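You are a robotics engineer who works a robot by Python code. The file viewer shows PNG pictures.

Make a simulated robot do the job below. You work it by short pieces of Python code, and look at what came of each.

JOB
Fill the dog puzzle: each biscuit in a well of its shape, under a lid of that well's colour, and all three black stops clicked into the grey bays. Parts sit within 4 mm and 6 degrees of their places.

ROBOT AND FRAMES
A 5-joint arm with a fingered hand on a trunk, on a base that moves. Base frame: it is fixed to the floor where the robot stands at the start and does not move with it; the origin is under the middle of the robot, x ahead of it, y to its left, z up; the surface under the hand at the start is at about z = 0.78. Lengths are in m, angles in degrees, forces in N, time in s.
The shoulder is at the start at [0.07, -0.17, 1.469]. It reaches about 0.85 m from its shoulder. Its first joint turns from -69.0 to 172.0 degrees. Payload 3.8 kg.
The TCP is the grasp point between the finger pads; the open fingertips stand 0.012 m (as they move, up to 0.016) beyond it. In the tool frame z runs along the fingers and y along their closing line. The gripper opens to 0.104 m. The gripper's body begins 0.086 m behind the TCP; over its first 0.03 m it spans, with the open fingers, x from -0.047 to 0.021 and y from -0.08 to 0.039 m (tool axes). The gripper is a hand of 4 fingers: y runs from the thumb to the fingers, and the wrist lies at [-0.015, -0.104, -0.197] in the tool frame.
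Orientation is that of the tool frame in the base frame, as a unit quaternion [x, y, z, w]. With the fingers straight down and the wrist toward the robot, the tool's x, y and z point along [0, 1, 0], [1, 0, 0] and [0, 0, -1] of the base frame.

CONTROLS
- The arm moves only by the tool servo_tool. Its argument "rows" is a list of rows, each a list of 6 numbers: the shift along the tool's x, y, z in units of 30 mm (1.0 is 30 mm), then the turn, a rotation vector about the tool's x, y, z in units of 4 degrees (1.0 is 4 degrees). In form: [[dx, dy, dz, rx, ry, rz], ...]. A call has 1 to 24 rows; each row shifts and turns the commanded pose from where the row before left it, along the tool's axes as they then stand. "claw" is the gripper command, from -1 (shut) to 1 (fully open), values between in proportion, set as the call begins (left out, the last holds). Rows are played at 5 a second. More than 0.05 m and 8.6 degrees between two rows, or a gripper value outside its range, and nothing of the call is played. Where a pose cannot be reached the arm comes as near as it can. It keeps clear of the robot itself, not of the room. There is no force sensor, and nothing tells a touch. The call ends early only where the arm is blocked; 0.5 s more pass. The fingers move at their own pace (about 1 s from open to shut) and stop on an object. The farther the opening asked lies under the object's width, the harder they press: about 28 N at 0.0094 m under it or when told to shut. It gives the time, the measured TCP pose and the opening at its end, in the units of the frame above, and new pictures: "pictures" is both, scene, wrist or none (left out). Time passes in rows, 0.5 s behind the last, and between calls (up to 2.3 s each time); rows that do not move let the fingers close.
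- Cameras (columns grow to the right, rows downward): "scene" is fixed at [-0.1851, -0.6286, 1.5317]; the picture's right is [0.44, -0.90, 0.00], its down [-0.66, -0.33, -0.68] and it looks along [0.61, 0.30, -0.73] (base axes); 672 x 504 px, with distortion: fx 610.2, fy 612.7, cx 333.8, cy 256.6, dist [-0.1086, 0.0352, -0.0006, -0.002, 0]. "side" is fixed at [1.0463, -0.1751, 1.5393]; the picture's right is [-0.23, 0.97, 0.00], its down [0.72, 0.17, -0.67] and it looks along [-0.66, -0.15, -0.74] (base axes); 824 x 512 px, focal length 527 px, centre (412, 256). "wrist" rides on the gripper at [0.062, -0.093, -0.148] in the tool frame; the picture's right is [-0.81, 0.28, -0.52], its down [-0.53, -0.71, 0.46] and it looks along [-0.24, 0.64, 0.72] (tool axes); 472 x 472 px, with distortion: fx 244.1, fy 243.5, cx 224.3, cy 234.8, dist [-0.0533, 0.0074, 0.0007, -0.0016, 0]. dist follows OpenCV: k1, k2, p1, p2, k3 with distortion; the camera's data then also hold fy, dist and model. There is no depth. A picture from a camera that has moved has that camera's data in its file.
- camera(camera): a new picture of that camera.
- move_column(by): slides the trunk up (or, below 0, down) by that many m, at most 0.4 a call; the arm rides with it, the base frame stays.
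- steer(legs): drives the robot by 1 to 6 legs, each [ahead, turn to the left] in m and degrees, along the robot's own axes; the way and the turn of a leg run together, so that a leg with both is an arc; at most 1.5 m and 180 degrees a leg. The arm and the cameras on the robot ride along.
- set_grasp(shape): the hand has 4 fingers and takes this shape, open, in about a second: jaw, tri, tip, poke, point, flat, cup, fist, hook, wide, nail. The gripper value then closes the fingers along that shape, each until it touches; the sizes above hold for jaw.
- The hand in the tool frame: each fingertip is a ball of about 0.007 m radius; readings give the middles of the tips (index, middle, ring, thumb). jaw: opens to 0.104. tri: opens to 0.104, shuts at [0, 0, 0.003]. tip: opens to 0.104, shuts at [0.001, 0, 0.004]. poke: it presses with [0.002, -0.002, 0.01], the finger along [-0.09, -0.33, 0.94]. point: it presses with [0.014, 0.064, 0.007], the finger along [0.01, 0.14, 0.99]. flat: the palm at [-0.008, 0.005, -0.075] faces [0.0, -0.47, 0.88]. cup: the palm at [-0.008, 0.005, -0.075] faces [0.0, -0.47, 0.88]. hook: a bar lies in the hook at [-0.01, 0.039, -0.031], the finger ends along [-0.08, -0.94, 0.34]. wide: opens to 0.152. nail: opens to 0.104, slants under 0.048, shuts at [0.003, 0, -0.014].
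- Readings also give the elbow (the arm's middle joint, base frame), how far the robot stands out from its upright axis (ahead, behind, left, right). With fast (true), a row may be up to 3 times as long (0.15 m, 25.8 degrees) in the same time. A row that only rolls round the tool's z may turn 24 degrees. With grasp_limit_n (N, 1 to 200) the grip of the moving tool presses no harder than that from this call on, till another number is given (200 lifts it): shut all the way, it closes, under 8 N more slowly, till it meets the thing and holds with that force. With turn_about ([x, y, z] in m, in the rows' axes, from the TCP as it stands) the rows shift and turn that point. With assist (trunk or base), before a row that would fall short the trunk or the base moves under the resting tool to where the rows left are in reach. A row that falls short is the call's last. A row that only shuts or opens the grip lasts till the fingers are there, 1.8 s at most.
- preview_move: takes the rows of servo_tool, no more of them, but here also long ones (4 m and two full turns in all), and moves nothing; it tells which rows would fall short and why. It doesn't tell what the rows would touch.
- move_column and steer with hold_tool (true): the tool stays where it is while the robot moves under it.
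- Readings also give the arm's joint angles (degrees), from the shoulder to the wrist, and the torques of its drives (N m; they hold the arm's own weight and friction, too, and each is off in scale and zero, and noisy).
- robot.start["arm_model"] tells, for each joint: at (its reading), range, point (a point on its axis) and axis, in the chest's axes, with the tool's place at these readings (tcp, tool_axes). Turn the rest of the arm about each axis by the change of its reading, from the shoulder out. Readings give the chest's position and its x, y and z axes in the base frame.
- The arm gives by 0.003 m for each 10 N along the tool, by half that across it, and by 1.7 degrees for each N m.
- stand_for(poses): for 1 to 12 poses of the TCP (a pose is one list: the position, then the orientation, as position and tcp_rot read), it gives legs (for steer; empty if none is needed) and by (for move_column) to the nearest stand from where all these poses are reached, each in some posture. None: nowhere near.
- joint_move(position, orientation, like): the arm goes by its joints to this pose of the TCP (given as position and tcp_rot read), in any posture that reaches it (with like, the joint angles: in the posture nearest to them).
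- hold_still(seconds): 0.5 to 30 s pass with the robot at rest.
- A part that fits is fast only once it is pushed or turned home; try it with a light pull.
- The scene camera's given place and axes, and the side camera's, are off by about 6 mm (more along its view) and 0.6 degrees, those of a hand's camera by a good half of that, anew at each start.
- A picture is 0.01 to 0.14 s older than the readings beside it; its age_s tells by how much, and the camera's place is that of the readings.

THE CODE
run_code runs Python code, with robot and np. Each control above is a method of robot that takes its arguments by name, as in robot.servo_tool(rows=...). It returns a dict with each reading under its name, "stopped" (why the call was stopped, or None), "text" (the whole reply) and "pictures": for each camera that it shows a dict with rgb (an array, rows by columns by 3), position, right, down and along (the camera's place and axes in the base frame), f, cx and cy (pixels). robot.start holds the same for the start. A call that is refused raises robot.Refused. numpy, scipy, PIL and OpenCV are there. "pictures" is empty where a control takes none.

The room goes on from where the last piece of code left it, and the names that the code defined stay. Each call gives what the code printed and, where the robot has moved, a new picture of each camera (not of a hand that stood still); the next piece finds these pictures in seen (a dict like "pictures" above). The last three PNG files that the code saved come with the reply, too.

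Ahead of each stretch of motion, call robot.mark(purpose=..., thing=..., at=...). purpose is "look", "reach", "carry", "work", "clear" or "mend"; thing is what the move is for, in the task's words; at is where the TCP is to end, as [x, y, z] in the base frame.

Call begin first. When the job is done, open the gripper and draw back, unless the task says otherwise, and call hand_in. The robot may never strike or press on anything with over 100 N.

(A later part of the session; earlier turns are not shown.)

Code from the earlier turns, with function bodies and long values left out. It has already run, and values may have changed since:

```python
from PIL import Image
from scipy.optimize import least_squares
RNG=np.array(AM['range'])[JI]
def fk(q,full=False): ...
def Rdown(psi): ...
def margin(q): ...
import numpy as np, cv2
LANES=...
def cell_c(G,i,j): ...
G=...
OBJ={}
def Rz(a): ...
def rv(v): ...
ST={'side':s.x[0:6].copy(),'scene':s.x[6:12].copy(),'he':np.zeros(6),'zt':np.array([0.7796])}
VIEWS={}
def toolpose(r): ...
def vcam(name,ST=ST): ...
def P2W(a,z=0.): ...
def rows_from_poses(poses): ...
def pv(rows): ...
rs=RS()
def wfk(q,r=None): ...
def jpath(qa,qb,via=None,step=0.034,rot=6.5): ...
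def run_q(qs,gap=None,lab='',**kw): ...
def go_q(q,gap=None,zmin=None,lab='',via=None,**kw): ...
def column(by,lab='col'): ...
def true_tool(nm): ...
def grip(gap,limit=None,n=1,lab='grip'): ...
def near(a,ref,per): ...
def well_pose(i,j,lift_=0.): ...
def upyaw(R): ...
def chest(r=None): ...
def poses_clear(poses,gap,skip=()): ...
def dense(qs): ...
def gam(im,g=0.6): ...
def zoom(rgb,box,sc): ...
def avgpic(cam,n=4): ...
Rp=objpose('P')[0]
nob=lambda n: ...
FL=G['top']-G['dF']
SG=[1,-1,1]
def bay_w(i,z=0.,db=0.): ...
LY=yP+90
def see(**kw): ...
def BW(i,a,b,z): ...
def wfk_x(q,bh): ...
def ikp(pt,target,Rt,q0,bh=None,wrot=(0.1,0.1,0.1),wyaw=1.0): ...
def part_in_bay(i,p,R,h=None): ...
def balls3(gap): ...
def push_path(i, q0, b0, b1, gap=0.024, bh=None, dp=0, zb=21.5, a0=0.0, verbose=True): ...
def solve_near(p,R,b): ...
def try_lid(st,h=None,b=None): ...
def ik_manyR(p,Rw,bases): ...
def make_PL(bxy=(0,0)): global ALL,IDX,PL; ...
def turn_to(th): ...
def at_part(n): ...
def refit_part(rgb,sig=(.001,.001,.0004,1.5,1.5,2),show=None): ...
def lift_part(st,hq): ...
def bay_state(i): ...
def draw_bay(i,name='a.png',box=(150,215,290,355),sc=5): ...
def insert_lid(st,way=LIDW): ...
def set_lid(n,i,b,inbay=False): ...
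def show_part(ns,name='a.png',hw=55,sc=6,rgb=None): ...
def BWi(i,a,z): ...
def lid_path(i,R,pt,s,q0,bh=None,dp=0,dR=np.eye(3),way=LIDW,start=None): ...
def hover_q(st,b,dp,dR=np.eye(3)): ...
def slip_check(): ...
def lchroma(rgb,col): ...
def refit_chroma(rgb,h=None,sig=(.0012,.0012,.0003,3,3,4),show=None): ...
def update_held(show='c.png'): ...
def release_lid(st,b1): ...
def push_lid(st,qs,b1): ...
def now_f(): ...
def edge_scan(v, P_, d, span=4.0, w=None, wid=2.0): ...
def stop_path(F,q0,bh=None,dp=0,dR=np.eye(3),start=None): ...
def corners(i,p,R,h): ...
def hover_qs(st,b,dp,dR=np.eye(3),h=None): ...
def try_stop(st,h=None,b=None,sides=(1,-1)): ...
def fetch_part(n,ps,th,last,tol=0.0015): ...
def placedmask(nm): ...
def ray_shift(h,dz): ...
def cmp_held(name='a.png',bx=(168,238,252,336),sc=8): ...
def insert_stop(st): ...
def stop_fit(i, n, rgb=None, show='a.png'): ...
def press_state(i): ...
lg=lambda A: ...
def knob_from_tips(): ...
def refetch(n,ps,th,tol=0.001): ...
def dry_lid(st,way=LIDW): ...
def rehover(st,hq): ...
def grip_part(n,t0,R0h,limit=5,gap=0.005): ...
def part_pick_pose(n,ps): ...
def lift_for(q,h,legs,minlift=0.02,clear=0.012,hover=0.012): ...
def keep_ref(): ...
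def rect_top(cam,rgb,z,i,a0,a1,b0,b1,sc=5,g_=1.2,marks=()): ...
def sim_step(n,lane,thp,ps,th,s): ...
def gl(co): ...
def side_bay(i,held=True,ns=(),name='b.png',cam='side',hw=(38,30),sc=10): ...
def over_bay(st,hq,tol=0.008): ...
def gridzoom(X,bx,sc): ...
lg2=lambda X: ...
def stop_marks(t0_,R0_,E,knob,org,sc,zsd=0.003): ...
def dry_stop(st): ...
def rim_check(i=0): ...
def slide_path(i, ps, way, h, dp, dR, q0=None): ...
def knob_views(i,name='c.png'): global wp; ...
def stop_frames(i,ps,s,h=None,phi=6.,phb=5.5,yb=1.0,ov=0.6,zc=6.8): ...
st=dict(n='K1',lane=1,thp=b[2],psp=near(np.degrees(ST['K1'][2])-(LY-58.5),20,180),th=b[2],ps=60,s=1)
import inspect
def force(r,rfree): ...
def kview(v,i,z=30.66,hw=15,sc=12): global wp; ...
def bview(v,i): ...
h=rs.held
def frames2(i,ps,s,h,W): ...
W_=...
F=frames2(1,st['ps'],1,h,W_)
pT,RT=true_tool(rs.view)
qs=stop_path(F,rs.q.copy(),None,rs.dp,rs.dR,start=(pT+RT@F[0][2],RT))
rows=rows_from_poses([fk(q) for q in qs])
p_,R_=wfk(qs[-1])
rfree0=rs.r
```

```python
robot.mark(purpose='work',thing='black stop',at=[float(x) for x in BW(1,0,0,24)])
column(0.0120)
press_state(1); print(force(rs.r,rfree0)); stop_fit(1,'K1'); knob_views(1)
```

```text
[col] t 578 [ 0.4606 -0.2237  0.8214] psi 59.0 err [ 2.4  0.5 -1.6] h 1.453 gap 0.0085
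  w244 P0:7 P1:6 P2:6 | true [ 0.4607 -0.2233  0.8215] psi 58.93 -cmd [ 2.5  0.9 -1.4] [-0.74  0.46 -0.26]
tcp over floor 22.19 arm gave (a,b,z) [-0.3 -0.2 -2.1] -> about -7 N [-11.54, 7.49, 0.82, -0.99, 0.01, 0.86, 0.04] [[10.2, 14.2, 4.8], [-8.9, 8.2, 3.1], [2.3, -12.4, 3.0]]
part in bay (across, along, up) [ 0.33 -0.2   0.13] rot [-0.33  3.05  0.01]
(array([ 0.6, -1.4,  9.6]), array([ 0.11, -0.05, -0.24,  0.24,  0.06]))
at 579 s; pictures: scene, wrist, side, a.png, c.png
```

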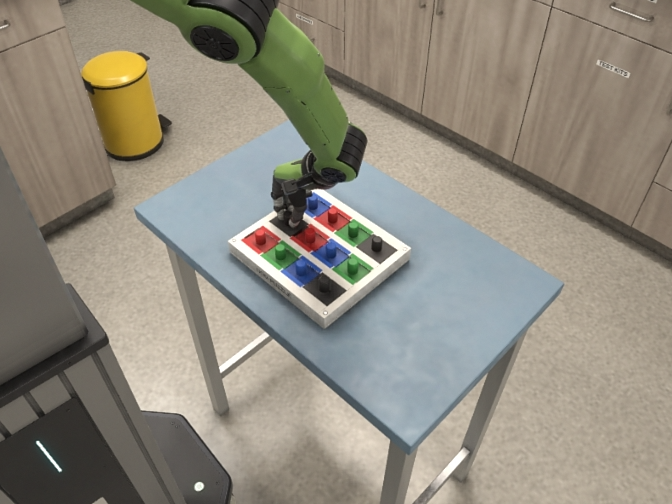

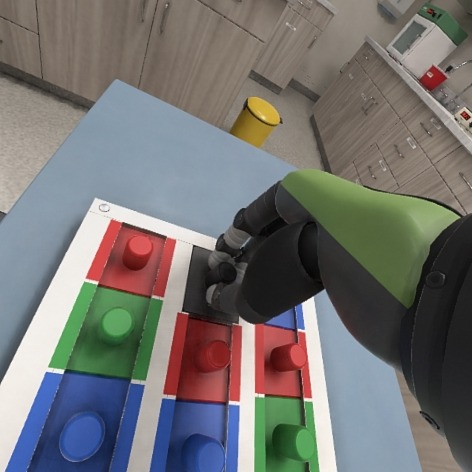

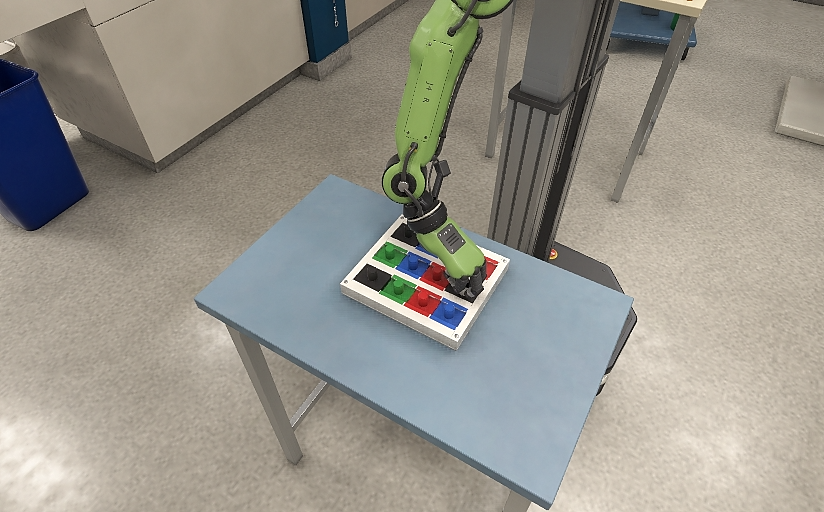

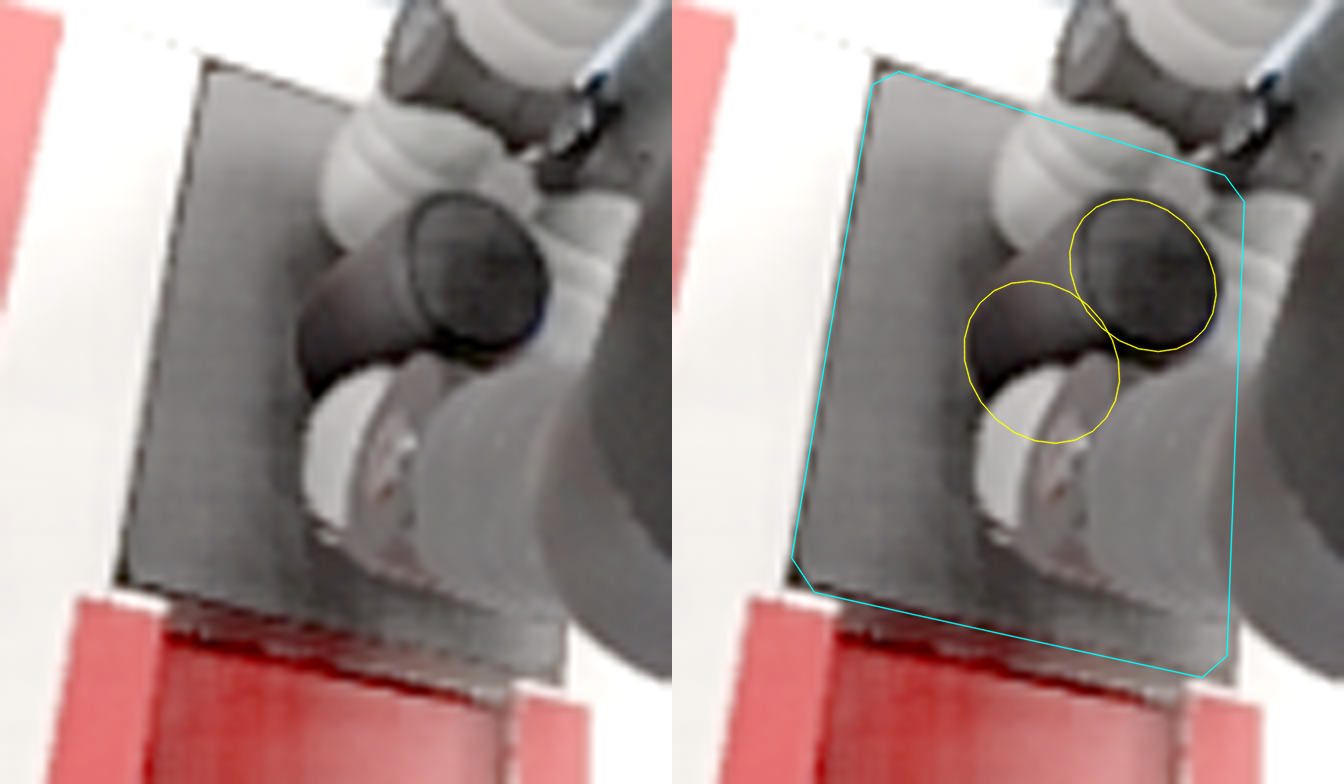

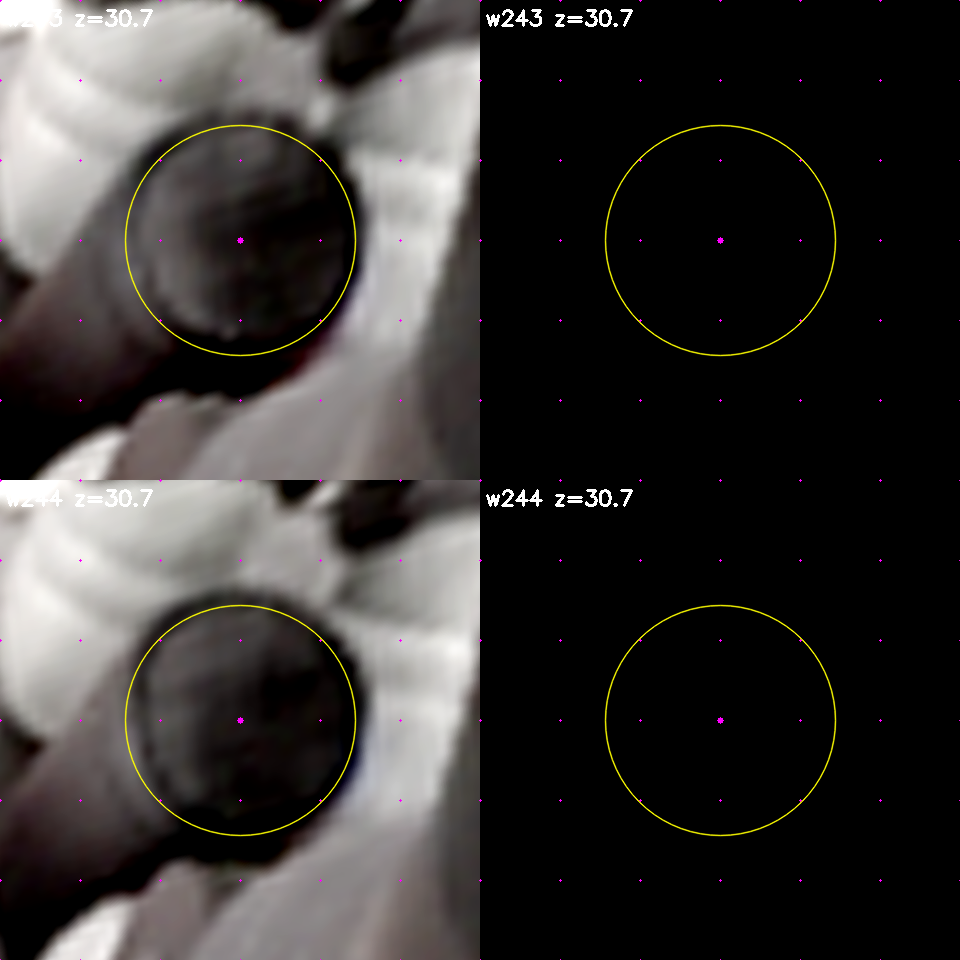

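```python
robot.mark(purpose='clear',thing='black stop',at=[float(x) for x in BW(1,0,0,56)])
grip(0.028,lab='release'); rs.held=None
column(0.032)
ST['K1']=np.r_[bay_w(1)[:2],np.radians(LY)]; OBJ['K1']['dz']=FL
print(rs.q, rs.r['trunk travel left (down, up)'] if 'trunk travel left (down, up)' in rs.r else list(rs.r))
# pulls on the other two stops, from the records
for k,(l,q,r) in enumerate(rs.log):
    if l=='release' and k>2 and rs.log[k-1][0]=='settle' and r['t']>330:
        print(r['t'],r['position'],'press',force(rs.log[k-3][2],r)[0],'pull',force(rs.log[k-1][2],r)[0])
print(RNG)
```

```text
[release] t 580 [ 0.4611 -0.224   0.822 ] psi 59.1 err [ 2.9  0.4 -1. ] h 1.453 gap 0.0277
[0.0091, 0.0208, 0.0037] [-0.0086, 0.0211, 0.0045] [0.0009, -0.0207, 0.0033]
[col] t 581 [ 0.4607 -0.2236  0.8556] psi 58.9 err [2.5 0.8 0.6] h 1.485 gap 0.0274
[-50.5358  38.9193  43.4257  44.9412  48.7459] [-0.937, 0.003]
373.2 [0.4698, -0.3852, 0.8226] press [ -2.1  -0.9 -30. ] pull [-4.  -0.8  5.9]
548.2 [0.3515, -0.3456, 0.8243] press [ -0.5  -3.9 -28.9] pull [-3.3  0.2  9.7]
580.0 [0.4611, -0.224, 0.822] press [  6.3  -0.3 -33.1] pull [-0.1 -1.3 10.6]
[[ -66.  170.]
 [ -23.  147.]
 [   2.  144.]
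 [-115.  115.]
 [-172.  172.]]
at 581 s; pictures: scene, wrist, side
```

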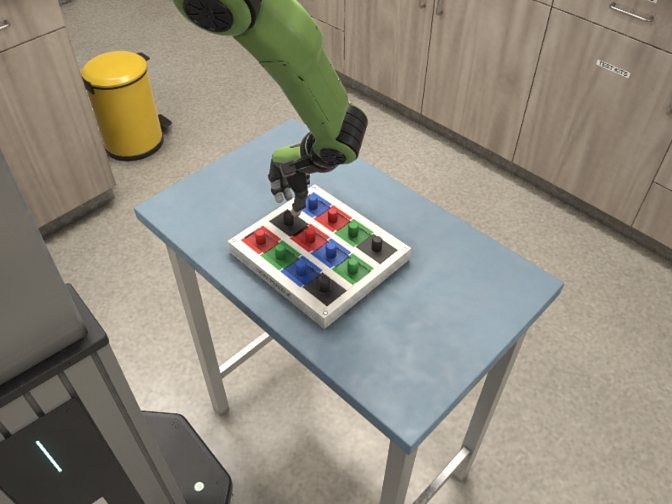

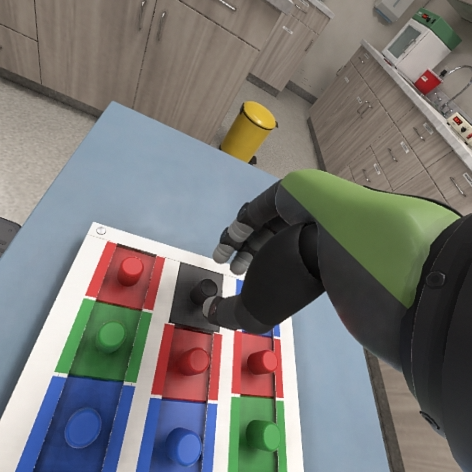

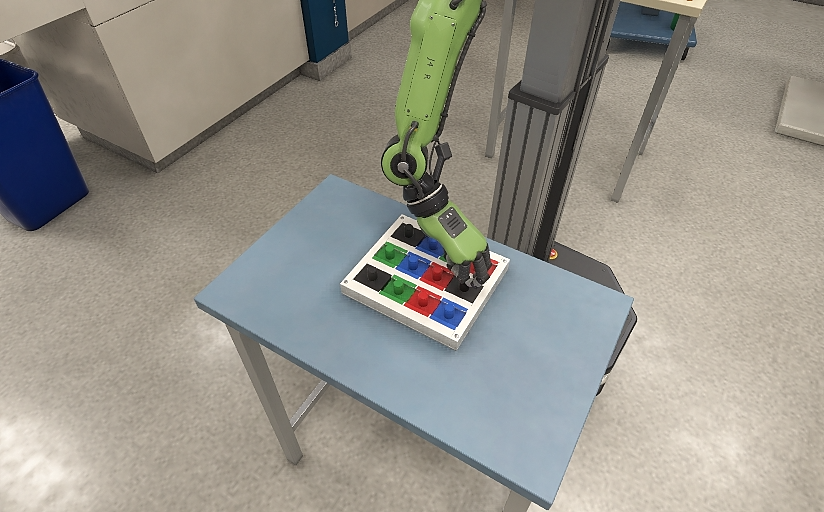

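```python
for l,q,r in rs.log:
    if 362<r['t']<377: print(l,r['t'],r['position'],np.round((np.array(r['position'])-wfk(q,r)[0])*1000,1),np.array(r['joint torques'])[[0,1,3,5,6]],r['finger_gap'])
vs=[k for k in VIEWS if k[0]=='w' and k[1:].isdigit() and np.linalg.norm(true_tool(k)[0]-BW(2,0,0,23))<0.008]
print([(k,np.round(true_tool(k)[0],4).tolist()) for k in vs])
vs=vs[-5:]
Image.fromarray(np.vstack([np.hstack([kview(v,2,sc=10) for v in vs]),np.hstack([cv2.resize(bview(v,2),(300,250)) for v in vs])])).save('a.png')
# retreat candidates
for tgt in ([0.42,-0.23,1.0],[0.38,-0.26,1.0],[0.45,-0.2,1.0],[0.40,-0.28,1.02]):
    def f(q):
        p,R=wfk(q); return np.r_[(p-tgt)*1000,(q-rs.q)*[0.3,0.1,0.1,0.3,0.5]]
    q=least_squares(f,rs.q,bounds=(RNG[:,0]+6,RNG[:,1]-6)).x; qs=jpath(rs.q,q); P=np.array([wfk(x)[0] for x in qs])
    print(tgt,np.round(q,1),np.round(wfk(q)[0],3),np.round(wfk(q)[1][:,2],2),len(qs),np.round(P[:4,2],3),poses_clear([wfk(x) for x in dense(qs)],0.104),pv(rows_from_poses([fk(x) for x in qs]))[0])
```

```text
col 363.1 [0.4706, -0.384, 0.8423] [ 2.3 -1.3  0.5] [-4.47  6.04 -1.24  0.47 -0.03] 0.0116
settle 363.6 [0.4718, -0.3844, 0.8411] [ 3.5 -1.7 -0.7] [-4.67  6.35 -1.41  0.57  0.07] 0.0116
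insert 366.9 [0.469, -0.384, 0.8262] [ 3.6 -0.9  0.3] [-5.98  5.02 -0.97  0.64  0.06] 0.0117
col 367.7 [0.47, -0.3847, 0.8211] [ 4.4 -1.8  2.2] [-7.31  2.59 -0.74  0.22  0.11] 0.0125
settle 368.2 [0.47, -0.3848, 0.8211] [ 4.4 -1.9  2.2] [-6.92  2.47 -1.03  0.13  0.12] 0.0125
col 368.8 [0.47, -0.3847, 0.8208] [ 4.6 -1.6  6.9] [-7.06  0.69  0.07 -1.02 -0.12] 0.013
settle 369.3 [0.4701, -0.3845, 0.8209] [ 4.7 -1.5  7. ] [-6.41 -0.13 -0.06 -1.19 -0.21] 0.0125
col 370.0 [0.4701, -0.3842, 0.8207] [ 4.7 -1.2 10.8] [-6.65 -1.43  1.39 -2.42 -0.45] 0.0133
settle 370.5 [0.4702, -0.3843, 0.8207] [ 4.8 -1.3 10.8] [-6.66 -1.5   0.81 -2.51 -0.5 ] 0.0133
col 371.2 [0.4706, -0.3839, 0.8221] [ 5.  -1.  -1.8] [-6.71  4.47 -1.62  1.17  0.19] 0.0114
settle 371.7 [0.4707, -0.3839, 0.8222] [ 5.1 -1.  -1.7] [-6.36  4.31 -1.35  1.12  0.18] 0.0107
release 373.2 [0.4698, -0.3852, 0.8226] [ 4.4 -2.2 -1.3] [-4.66  4.91 -1.23  0.43 -0.02] 0.0326
col 374.2 [0.4676, -0.3846, 0.8471] [ 2.2 -1.6 -1.8] [-4.41  5.72 -1.76  0.6   0.08] 0.0326
[('w142', [0.4749, -0.3833, 0.8265]), ('w143', [0.4764, -0.3805, 0.8251]), ('w149', [0.4733, -0.3851, 0.8262]), ('w150', [0.4712, -0.3791, 0.8243]), ('w156', [0.4746, -0.3855, 0.8272]), ('w157', [0.4781, -0.3827, 0.8238]), ('w165', [0.4683, -0.3849, 0.8264]), ('w166', [0.4698, -0.3848, 0.8212]), ('w167', [0.47, -0.3845, 0.8208]), ('w168', [0.47, -0.3843, 0.8206]), ('w169', [0.4698, -0.385, 0.8228]), ('w170', [0.4685, -0.3844, 0.8234])]
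[0.42, -0.23, 1.0] [-60.   46.   37.3  89.1  51.5] [ 0.42  -0.23   0.999] [-0.32  0.4  -0.86] 9 [0.855 0.862 0.88  0.904] (np.float64(0.017841094926346127), 'R1') every row is in reach
[0.38, -0.26, 1.0] [-60.   40.6  32.3  93.8  51.8] [ 0.38  -0.26   0.999] [-0.33  0.43 -0.84] 9 [0.855 0.861 0.879 0.904] (np.float64(0.017841094926346127), 'R1') every row is in reach
[0.45, -0.2, 1.0] [-60.   50.6  42.1  84.4  51.2] [ 0.45  -0.2    0.999] [-0.32  0.36 -0.88] 9 [0.855 0.862 0.882 0.907] (np.float64(0.017841094926346127), 'R1') every row is in reach
[0.4, -0.28, 1.02] [-60.   43.   26.7  98.   52. ] [ 0.4   -0.28   1.019] [-0.32  0.4  -0.86] 9 [0.855 0.863 0.886 0.915] (np.float64(0.017841094926346127), 'R1') every row is in reach
at 581 s; pictures: scene, wrist, side, a.png
```

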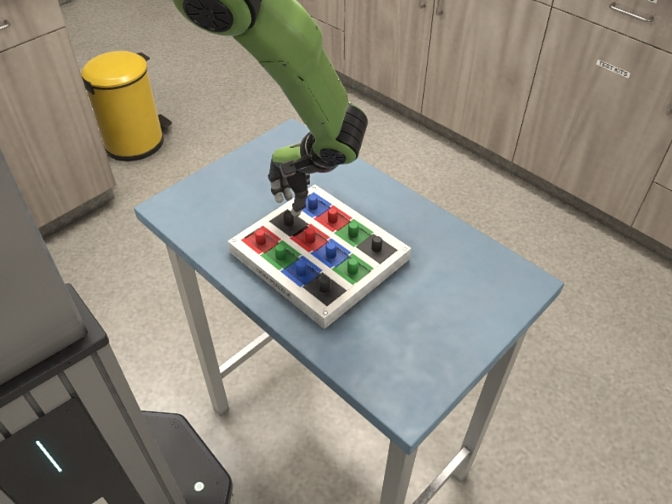

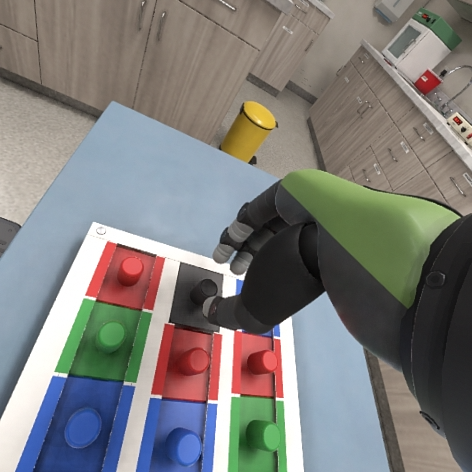

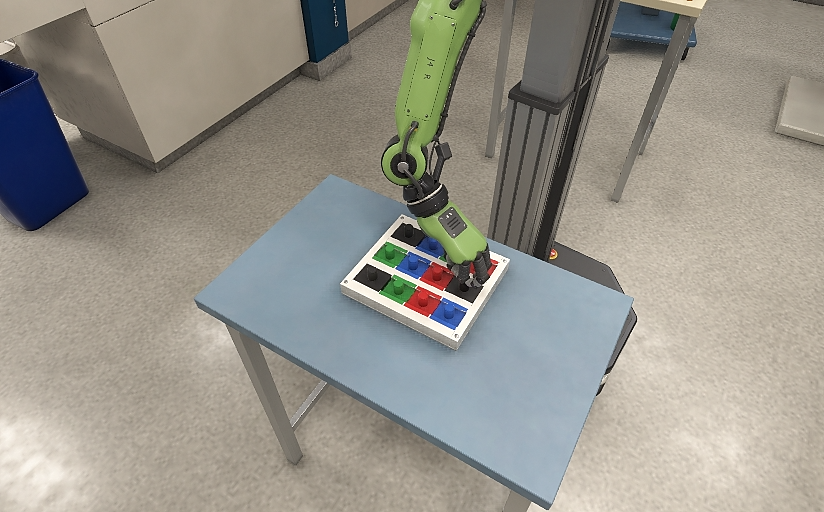

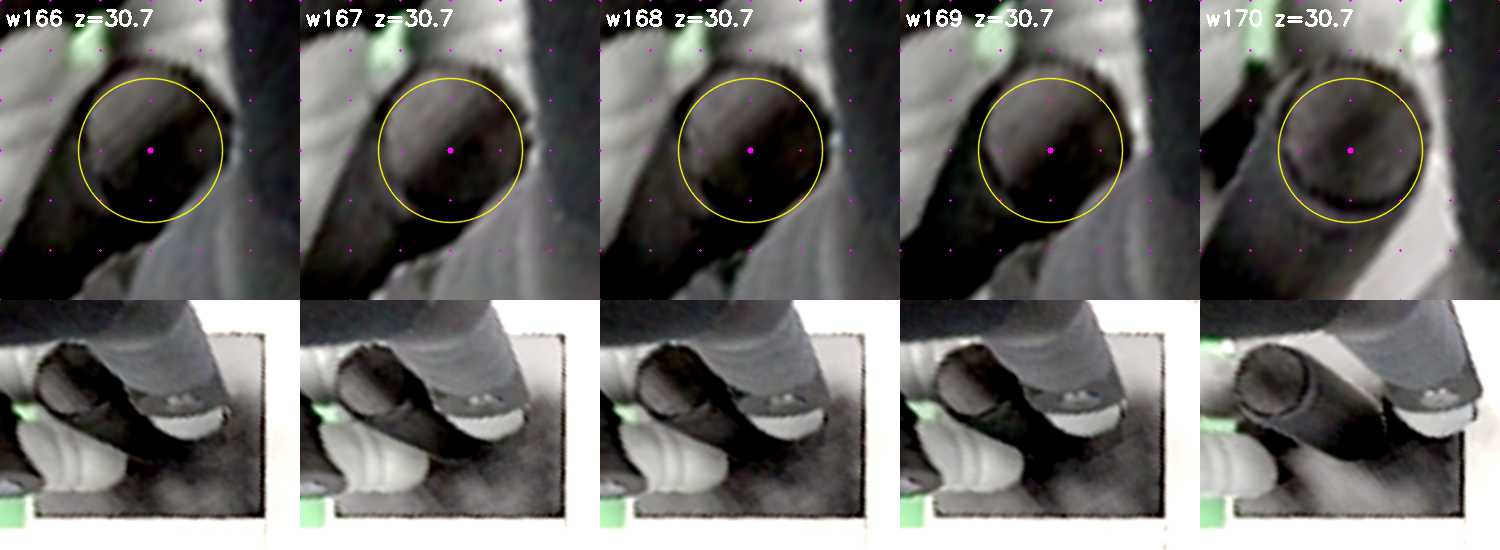

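```python
def forcew(r,frees):
    q=np.array(r['joint angles'])[[0,1,3,5,6]]; p,R,pts,axs=fk(q,True); Rc=chest(r)[1]
    J=np.array([np.cross(axs[k],p-pts[k]) for k in range(5)])@Rc.T
    d=(np.array(r['joint torques'])-np.mean([x['joint torques'] for x in frees],0))[[0,1,3,5,6]]
    w=1/np.array([0.7,0.6,0.4,0.09,0.06]); A=J*w[:,None]; F=np.linalg.lstsq(A,d*w,rcond=None)[0]
    return np.round(F,1),np.round(np.sqrt(np.diag(np.linalg.inv(A.T@A))),1)
L={(l,r['t']):r for l,q,r in rs.log}
fr=[L[('release',373.2)],L[('col',374.2)]]
for k in [('insert',366.9),('settle',368.2),('settle',369.3),('settle',370.5),('col',371.2),('settle',371.7)]: print('far',k,forcew(L[k],fr))
fr=[L[('release',548.2)],L[('col',549.4)]]
for k in [('settle',545.6),('col',546.2),('settle',546.7)]: print('near',k,forcew(L[k],fr))
fr=[r for l,q,r in rs.log[-2:]]
for l,q,r in rs.log:
    if r['t']>567: print('mid',l,r['t'],forcew(r,fr))
```

```text
far ('insert', 366.9) (array([-1.6,  0.1, -0.5]), array([0.8, 0.8, 1.6]))
far ('settle', 368.2) (array([-4.1, -1.2, -6.7]), array([0.8, 0.8, 1.6]))
far ('settle', 369.3) (array([ -2.1,  -0.3, -22. ]), array([0.8, 0.8, 1.5]))
far ('settle', 370.5) (array([  0.3,  -0.1, -35.1]), array([0.8, 0.8, 1.5]))
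far ('col', 371.2) (array([-4.4, -1.1,  4.9]), array([0.8, 0.8, 1.6]))
far ('settle', 371.7) (array([-4.1, -0.5,  3.4]), array([0.8, 0.8, 1.6]))
near ('settle', 545.6) (array([  0.1,  -3.7, -26.9]), array([0.8, 0.5, 1.1]))
near ('col', 546.2) (array([-2.7, -0.5,  5.8]), array([0.8, 0.5, 1.1]))
near ('settle', 546.7) (array([-2.9, -0.4,  7.2]), array([0.8, 0.5, 1.1]))
mid insert 567.4 (array([ 0.5, -0.1, -1.2]), array([0.9, 0.6, 1.4]))
mid col 568.2 (array([  6.9,  -1.2, -33.6]), array([0.9, 0.6, 1.4]))
mid settle 568.7 (array([  6.5,  -0.6, -33.1]), array([0.9, 0.6, 1.4]))
mid col 569.8 (array([  8.6,  -2. , -14.4]), array([0.9, 0.6, 1.4]))
mid settle 570.3 (array([  8.3,  -1.3, -15.3]), array([0.9, 0.6, 1.4]))
mid pull 571.3 (array([-1.3, -0.2,  0.4]), array([0.9, 0.6, 1.4]))
mid col 572.2 (array([-1.2, -0.3,  0.2]), array([0.9, 0.7, 1.4]))
mid settle 572.7 (array([-0.7,  0.4, -1.5]), array([0.9, 0.7, 1.4]))
mid insert 575.9 (array([ 1. , -0.5, -0.9]), array([0.9, 0.6, 1.4]))
mid col 576.7 (array([  7.9,  -0.3, -35. ]), array([0.9, 0.6, 1.4]))
mid settle 577.2 (array([  6.7,   0. , -34.1]), array([0.9, 0.6, 1.4]))
mid col 578.1 (array([ 0.8, -0. ,  3.1]), array([0.9, 0.6, 1.4]))
mid settle 578.6 (array([ 0.7, -1. ,  6.2]), array([0.9, 0.6, 1.4]))
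mid release 580.0 (array([-0.2,  0.3, -1.2]), array([0.9, 0.6, 1.4]))
mid col 581.1 (array([ 0.2, -0.3,  1.2]), array([0.9, 0.6, 1.4]))
at 581 s; pictures: none, as the robot has not moved
```

```python
tgt=[0.38,-0.26,1.0]
def f(q):
    p,R=wfk(q); return np.r_[(p-tgt)*1000,(q-rs.q)*[0.3,0.1,0.1,0.3,0.5]]
q=least_squares(f,rs.q,bounds=(RNG[:,0]+6,RNG[:,1]-6)).x
robot.mark(purpose='clear',thing='dog puzzle',at=tgt)
go_q(q,gap=0.104,lab='back')
As=avgpic('side',10); Ac=avgpic('scene',10)
o=[]
for cam,A in (('side0',As),('scene0',Ac)):
    c=vcam(cam); o.append(np.vstack([rect_top(c,gam(A,0.8),10.2,1,-115,115,-215,60,sc=3,g_=1.05)]))
Image.fromarray(np.hstack(o)).save('a.png')
Image.fromarray(np.hstack([zoom(gam(As,0.8),(330,205,520,355),4),zoom(gam(Ac,0.8),(222,178,417,328),4)])).save('b.png')
print(rs.r['text'])
```

```text
[back] t 583 [ 0.3829 -0.2581  0.9986] psi 68.4 err [ 2.5  1.8 -0.1] h 1.485 gap 0.097
t: 583.0
position: [0.3829, -0.2581, 0.9986]
tcp_rot: [0.142, 0.949, 0.195, -0.206]
finger_gap: 0.097
shape: tri
fingertips: [[0.0087, 0.0586, 0.0027], [-0.0091, 0.0571, 0.0043], [-0.0251, -0.0069, -0.055], [-0.0001, -0.0594, 0.0016]]
joint angles: [-60.3, 41.0, 0.0, 32.4, 0.0, 93.5, 52.3]
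joint torques: [-13.11, 5.05, 0.68, -1.26, 0.1, 0.79, 0.07]
elbow: [0.3108, -0.2773, 1.3306]
joints allow a turn about the tool's z of: [0.0, 0.0]
trunk travel left (down, up): [-0.937, 0.003]
robot x, y, heading: [-0.0002, -0.0039, 67.4]
stands out: [0.272, 0.301, 0.309, 0.621]
chest position: [0.0002, -0.0001, 1.4832]
chest axes: [[0.3803, 0.9249, 0.0], [-0.9249, 0.3803, 0.0004], [0.0003, -0.0002, 1.0]]
at 586 s; pictures: scene, wrist, side, a.png, b.png
```

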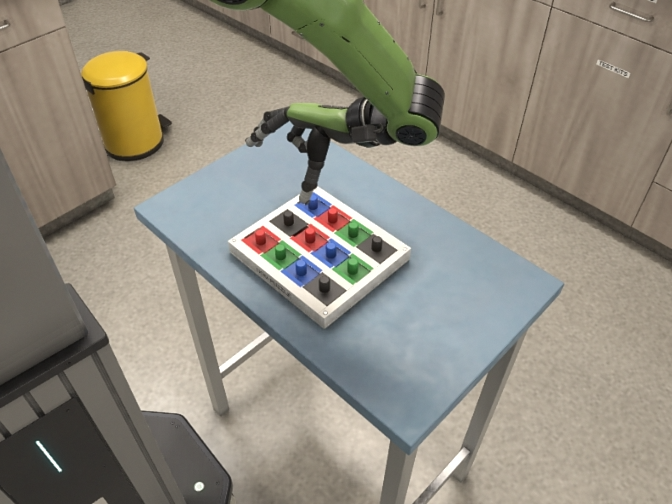

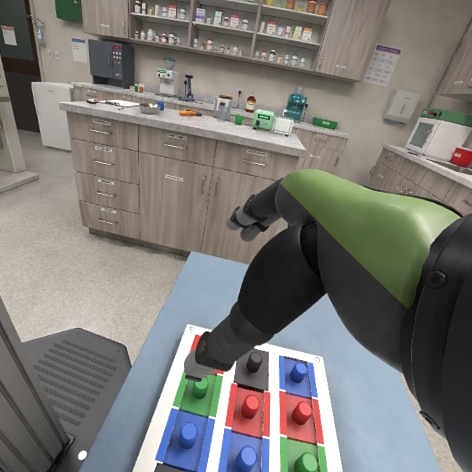

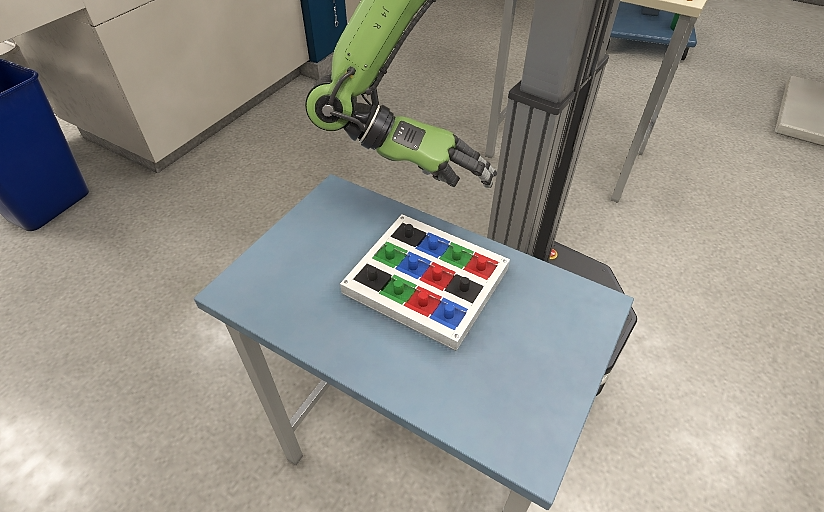

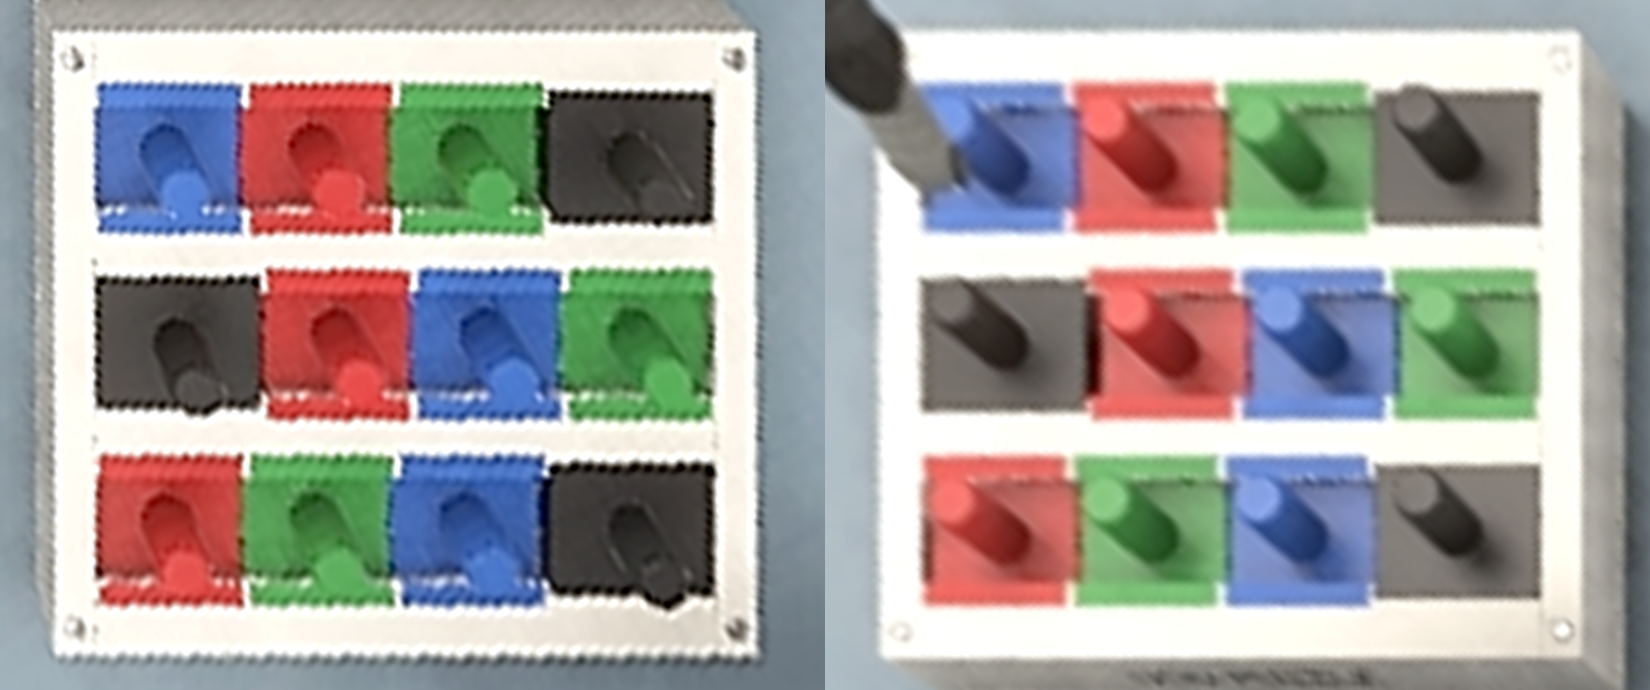

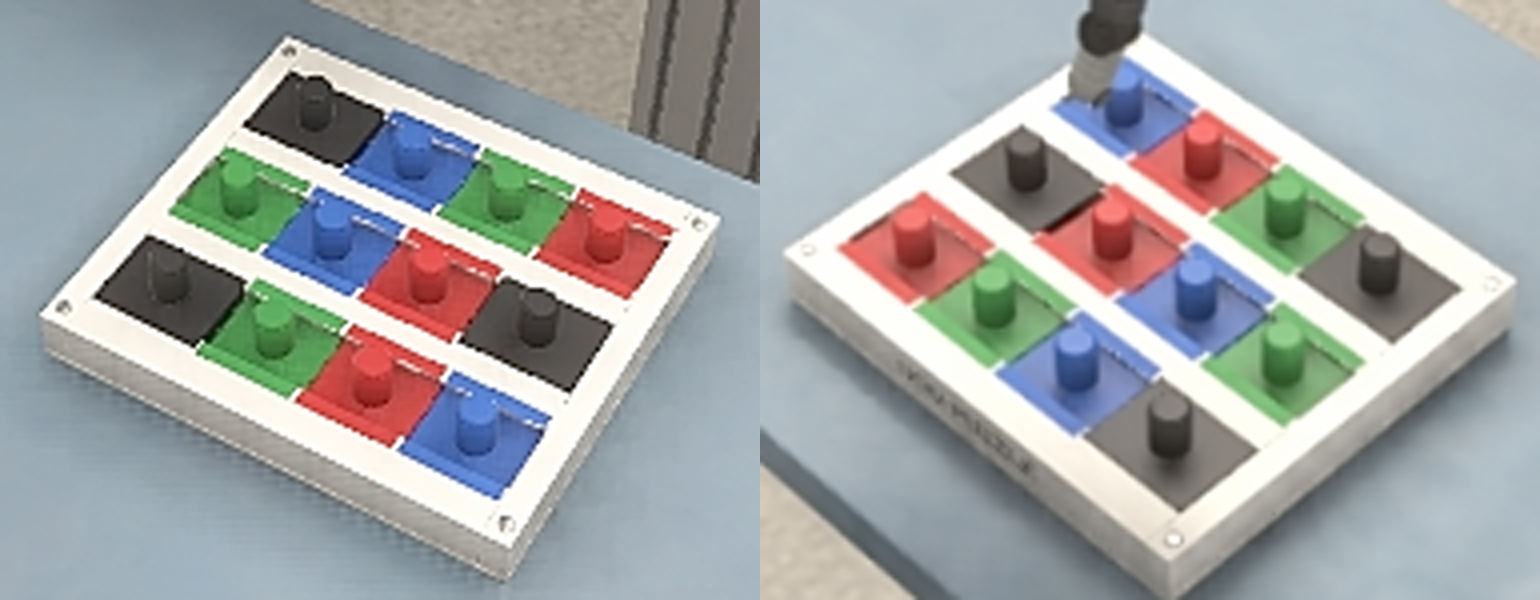

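```python
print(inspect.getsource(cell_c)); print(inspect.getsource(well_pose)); print({k:round(v*1000,2) for k,v in G.items() if np.isscalar(v)})
zl=[k for k in G if 'H' in k]; 
o=[]
for cam,A in (('side0',As),('scene0',Ac)):
    c=vcam(cam); marks=[]
    for i in range(3):
        for j in range(3):
            w=np.array(well_pose(i,j)[0]); d=(w-bay_w(1))@Rp*1000; marks.append(('c',d[0],d[1],7.8))
    for i in range(3):
        d=(bay_w(i)-bay_w(1))@Rp*1000; marks.append(('c',d[0],d[1],7.8))
    o.append(rect_top(c,gam(A,0.8),float(G.get('lidH',0.027))*1000,1,-90,90,-190,35,sc=4,g_=1.05,marks=marks))
Image.fromarray(np.hstack(o)).save('a.png')
```

```text
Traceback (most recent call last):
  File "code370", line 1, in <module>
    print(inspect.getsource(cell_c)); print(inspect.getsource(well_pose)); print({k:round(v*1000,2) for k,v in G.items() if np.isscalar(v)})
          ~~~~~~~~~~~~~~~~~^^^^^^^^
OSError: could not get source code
at 586 s; pictures: none, as the robot has not moved
```

```python
print({k:round(float(v)*1000,2) for k,v in G.items() if np.isscalar(v)})
print({k:v for k,v in OBJ.items()})
```

```text
{'lidL': 49.63, 'lidW': 43.62, 'lidC': 2.87, 'lidT': 4.47, 'lidH': 27.08, 'stL': 54.54, 'stW': 43.41, 'stC': 2.54, 'stT': 8.84, 'stH': 30.66, 'kD': 16.68, 'sq': 20.39, 'ci': 23.1, 'tr': 27.86, 'trC': 0.5, 'bT': 11.02, 'inL': 206.64, 'pitch': 61.84, 'cell': 50.3, 'bayW': 44.63, 'lipW': 33.91, 'strW': 50.44, 'strL': 47.98, 'top': 27.6, 'dF': 10.22, 'dW': 14.59, 'wsq': 23.02, 'wci': 25.62, 'wtr': 31.01, 'wtrO': -3.22, 'wch': 0.98, 'wcd': 1.16, 'tW': 38.29}
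{'K1': {'kind': 'stop', 'x': array([ 0.6941, -0.0915, -2.3159]), 'gone': True, 'dz': 0.017374146378143458}, 'K2': {'kind': 'stop', 'x': array([ 0.5747, -0.4003,  2.7144]), 'gone': False, 'dz': 0.017374146378143458}, 'K3': {'kind': 'stop', 'x': array([ 0.3156, -0.4854, -2.7793]), 'gone': False, 'dz': 0.017374146378143458}, 'G1': {'kind': 'lid', 'x': array([ 0.6454, -0.1886,  2.2406]), 'gone': False, 'dz': 0.017374146378143458, 'inbay': False}, 'G2': {'kind': 'lid', 'x': array([ 0.6344, -0.2902, -2.7159]), 'gone': False, 'dz': 0.017374146378143458, 'inbay': False}, 'G3': {'kind': 'lid', 'x': array([0.4464, 0.0009, 2.5977]), 'gone': False, 'dz': 0.017374146378143458, 'inbay': False}, 'R1': {'kind': 'lid', 'x': array([ 0.5576, -0.0771,  2.0986]), 'gone': False, 'dz': 0.017374146378143458, 'inbay': False}, 'R2': {'kind': 'lid', 'x': array([ 0.4795, -0.6145,  2.9378]), 'gone': False, 'dz': 0.017374146378143458, 'inbay': False}, 'R3': {'kind': 'lid', 'x': array([ 0.3968, -0.5733,  2.7811]), 'gone': False, 'dz': 0.017374146378143458, 'inbay': False}, 'B1': {'kind': 'lid', 'x': array([ 0.4147, -0.0761, -1.5807]), 'gone': False, 'dz': 0.017374146378143458, 'inbay': False}, 'B2': {'kind': 'lid', 'x': array([ 0.545 , -0.4746, -1.7634]), 'gone': False, 'dz': 0.017374146378143458, 'inbay': False}, 'B3': {'kind': 'lid', 'x': array([ 0.4316, -0.4865,  2.9219]), 'gone': False, 'dz': 0.017374146378143458, 'inbay': False}, 'C1': {'kind': 'ci', 'x': array([ 0.5648, -0.1601,  0.    ]), 'gone': True}, 'C2': {'kind': 'ci', 'x': array([ 0.5387, -0.6198,  0.    ]), 'gone': True}, 'C3': {'kind': 'ci', 'x': array([ 0.2465, -0.553 ,  0.    ]), 'gone': True}, 'S1': {'kind': 'sq', 'x': array([ 0.4845, -0.529 , -1.6311]), 'gone': True, 'dz': 0.017374146378143458}, 'S2': {'kind': 'sq', 'x': array([ 0.2941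, -0.4052, -2.7152]), 'gone': True}, 'S3': {'kind': 'sq', 'x': array([ 0.2395, -0.4853, -3.1195]), 'gone': True}, 'T1': {'kind': 'tr', 'x': array([ 0.465 , -0.1436, -0.8451]), 'gone': True}, 'T2': {'kind': 'tr', 'x': array([ 0.5379, -0.5673,  0.5197]), 'gone': True}, 'T3': {'kind': 'tr', 'x': array([ 0.3125, -0.5694,  0.6776]), 'gone': True}, 'P': {'kind': 'puz', 'x': array([ 0.4386, -0.2897, -0.3124])}, 'T3_0': {'kind': 'tr', 'x': array([ 0.3125, -0.5694,  0.6776]), 'gone': True}, 'T3_1': {'kind': 'tr', 'x': array([ 0.3125, -0.5694,  0.6776]), 'gone': True}, 'S1_0': {'kind': 'sq', 'x': array([ 0.4845, -0.529 , -1.6311]), 'gone': True}, 'K2_t': {'kind': 'stop', 'gone': True}}
at 586 s; pictures: none, as the robot has not moved
```

```python
o=[]
for cam,A in (('side0',As),('scene0',Ac)):
    c=vcam(cam); marks=[]
    for i in range(3):
        for j in range(3):
            d=(P2W(cell_c(G,i,j),FL)-bay_w(1))@Rp*1000; marks+= [('c',d[0],d[1],7.8)]
    im=rect_top(c,gam(A,0.8),27.0,1,-85,85,-185,30,sc=4,g_=1.05,marks=marks)
    ms=[]
    for i in range(3):
        d=(bay_w(i)-bay_w(1))@Rp*1000; ms.append(('c',d[0],d[1],7.8))
    im2=rect_top(c,gam(A,0.55),30.66,1,-85,85,-185,30,sc=4,g_=1.05,marks=ms)
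    for m in ms:
        u,v=int((30-m[2])*4),int((85-m[1])*4); im[max(v-70,0):v+70,max(u-70,0):u+70]=im2[max(v-70,0):v+70,max(u-70,0):u+70]
    o.append(im)
Image.fromarray(np.hstack(o)).save('a.png')
print([(i,LANES[i]) for i in range(3)])
```

```text
[(0, {'k': -1, 's': 1, 'wells': ['ci', 'sq', 'tr'], 'col': 'bgr'}), (1, {'k': 0, 's': -1, 'wells': ['sq', 'tr', 'ci'], 'col': 'rbg'}), (2, {'k': 1, 's': 1, 'wells': ['tr', 'ci', 'sq'], 'col': 'grb'})]
at 586 s; pictures: a.png
```

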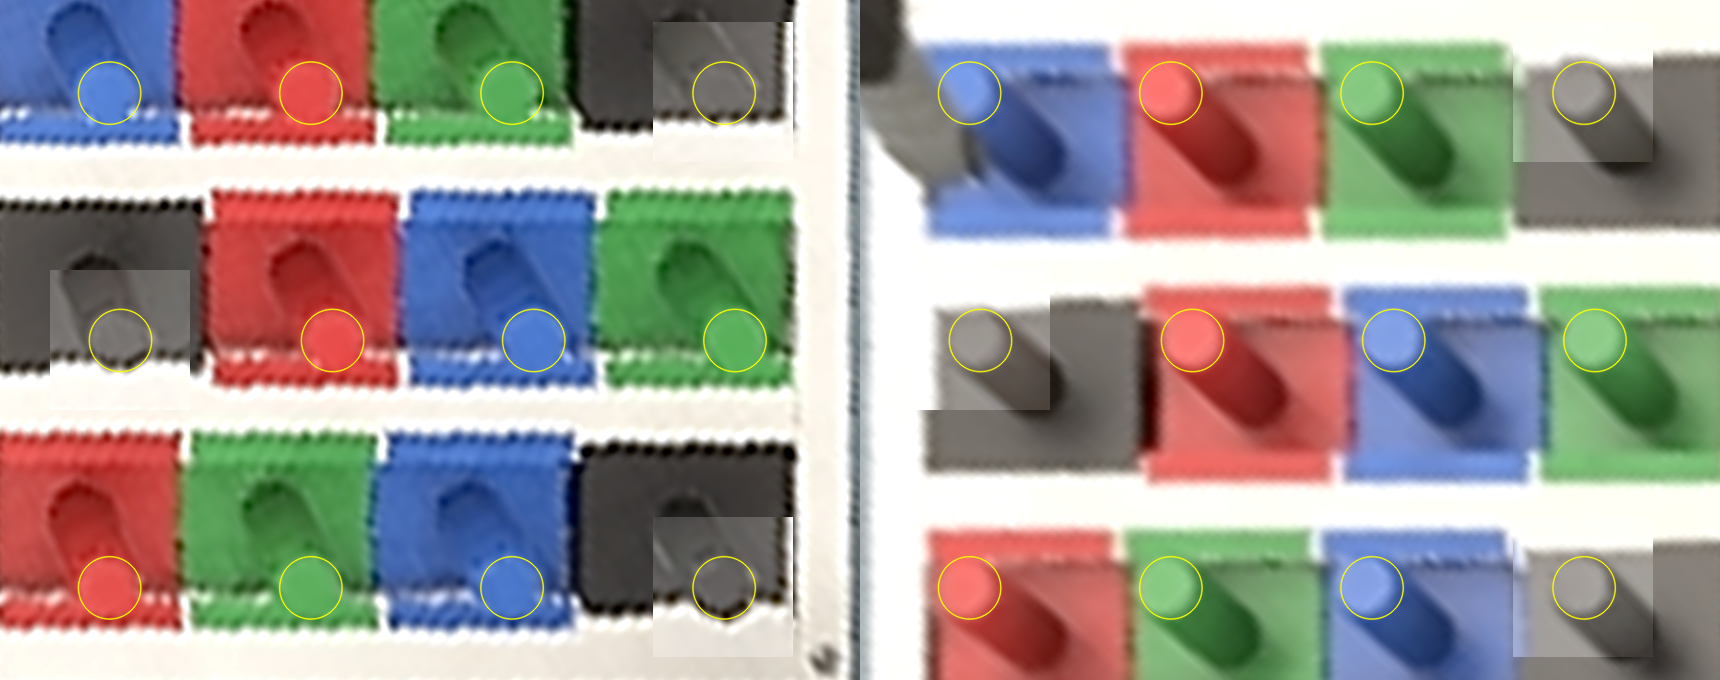

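Request:
hand_in()

```text
Handed in.
```

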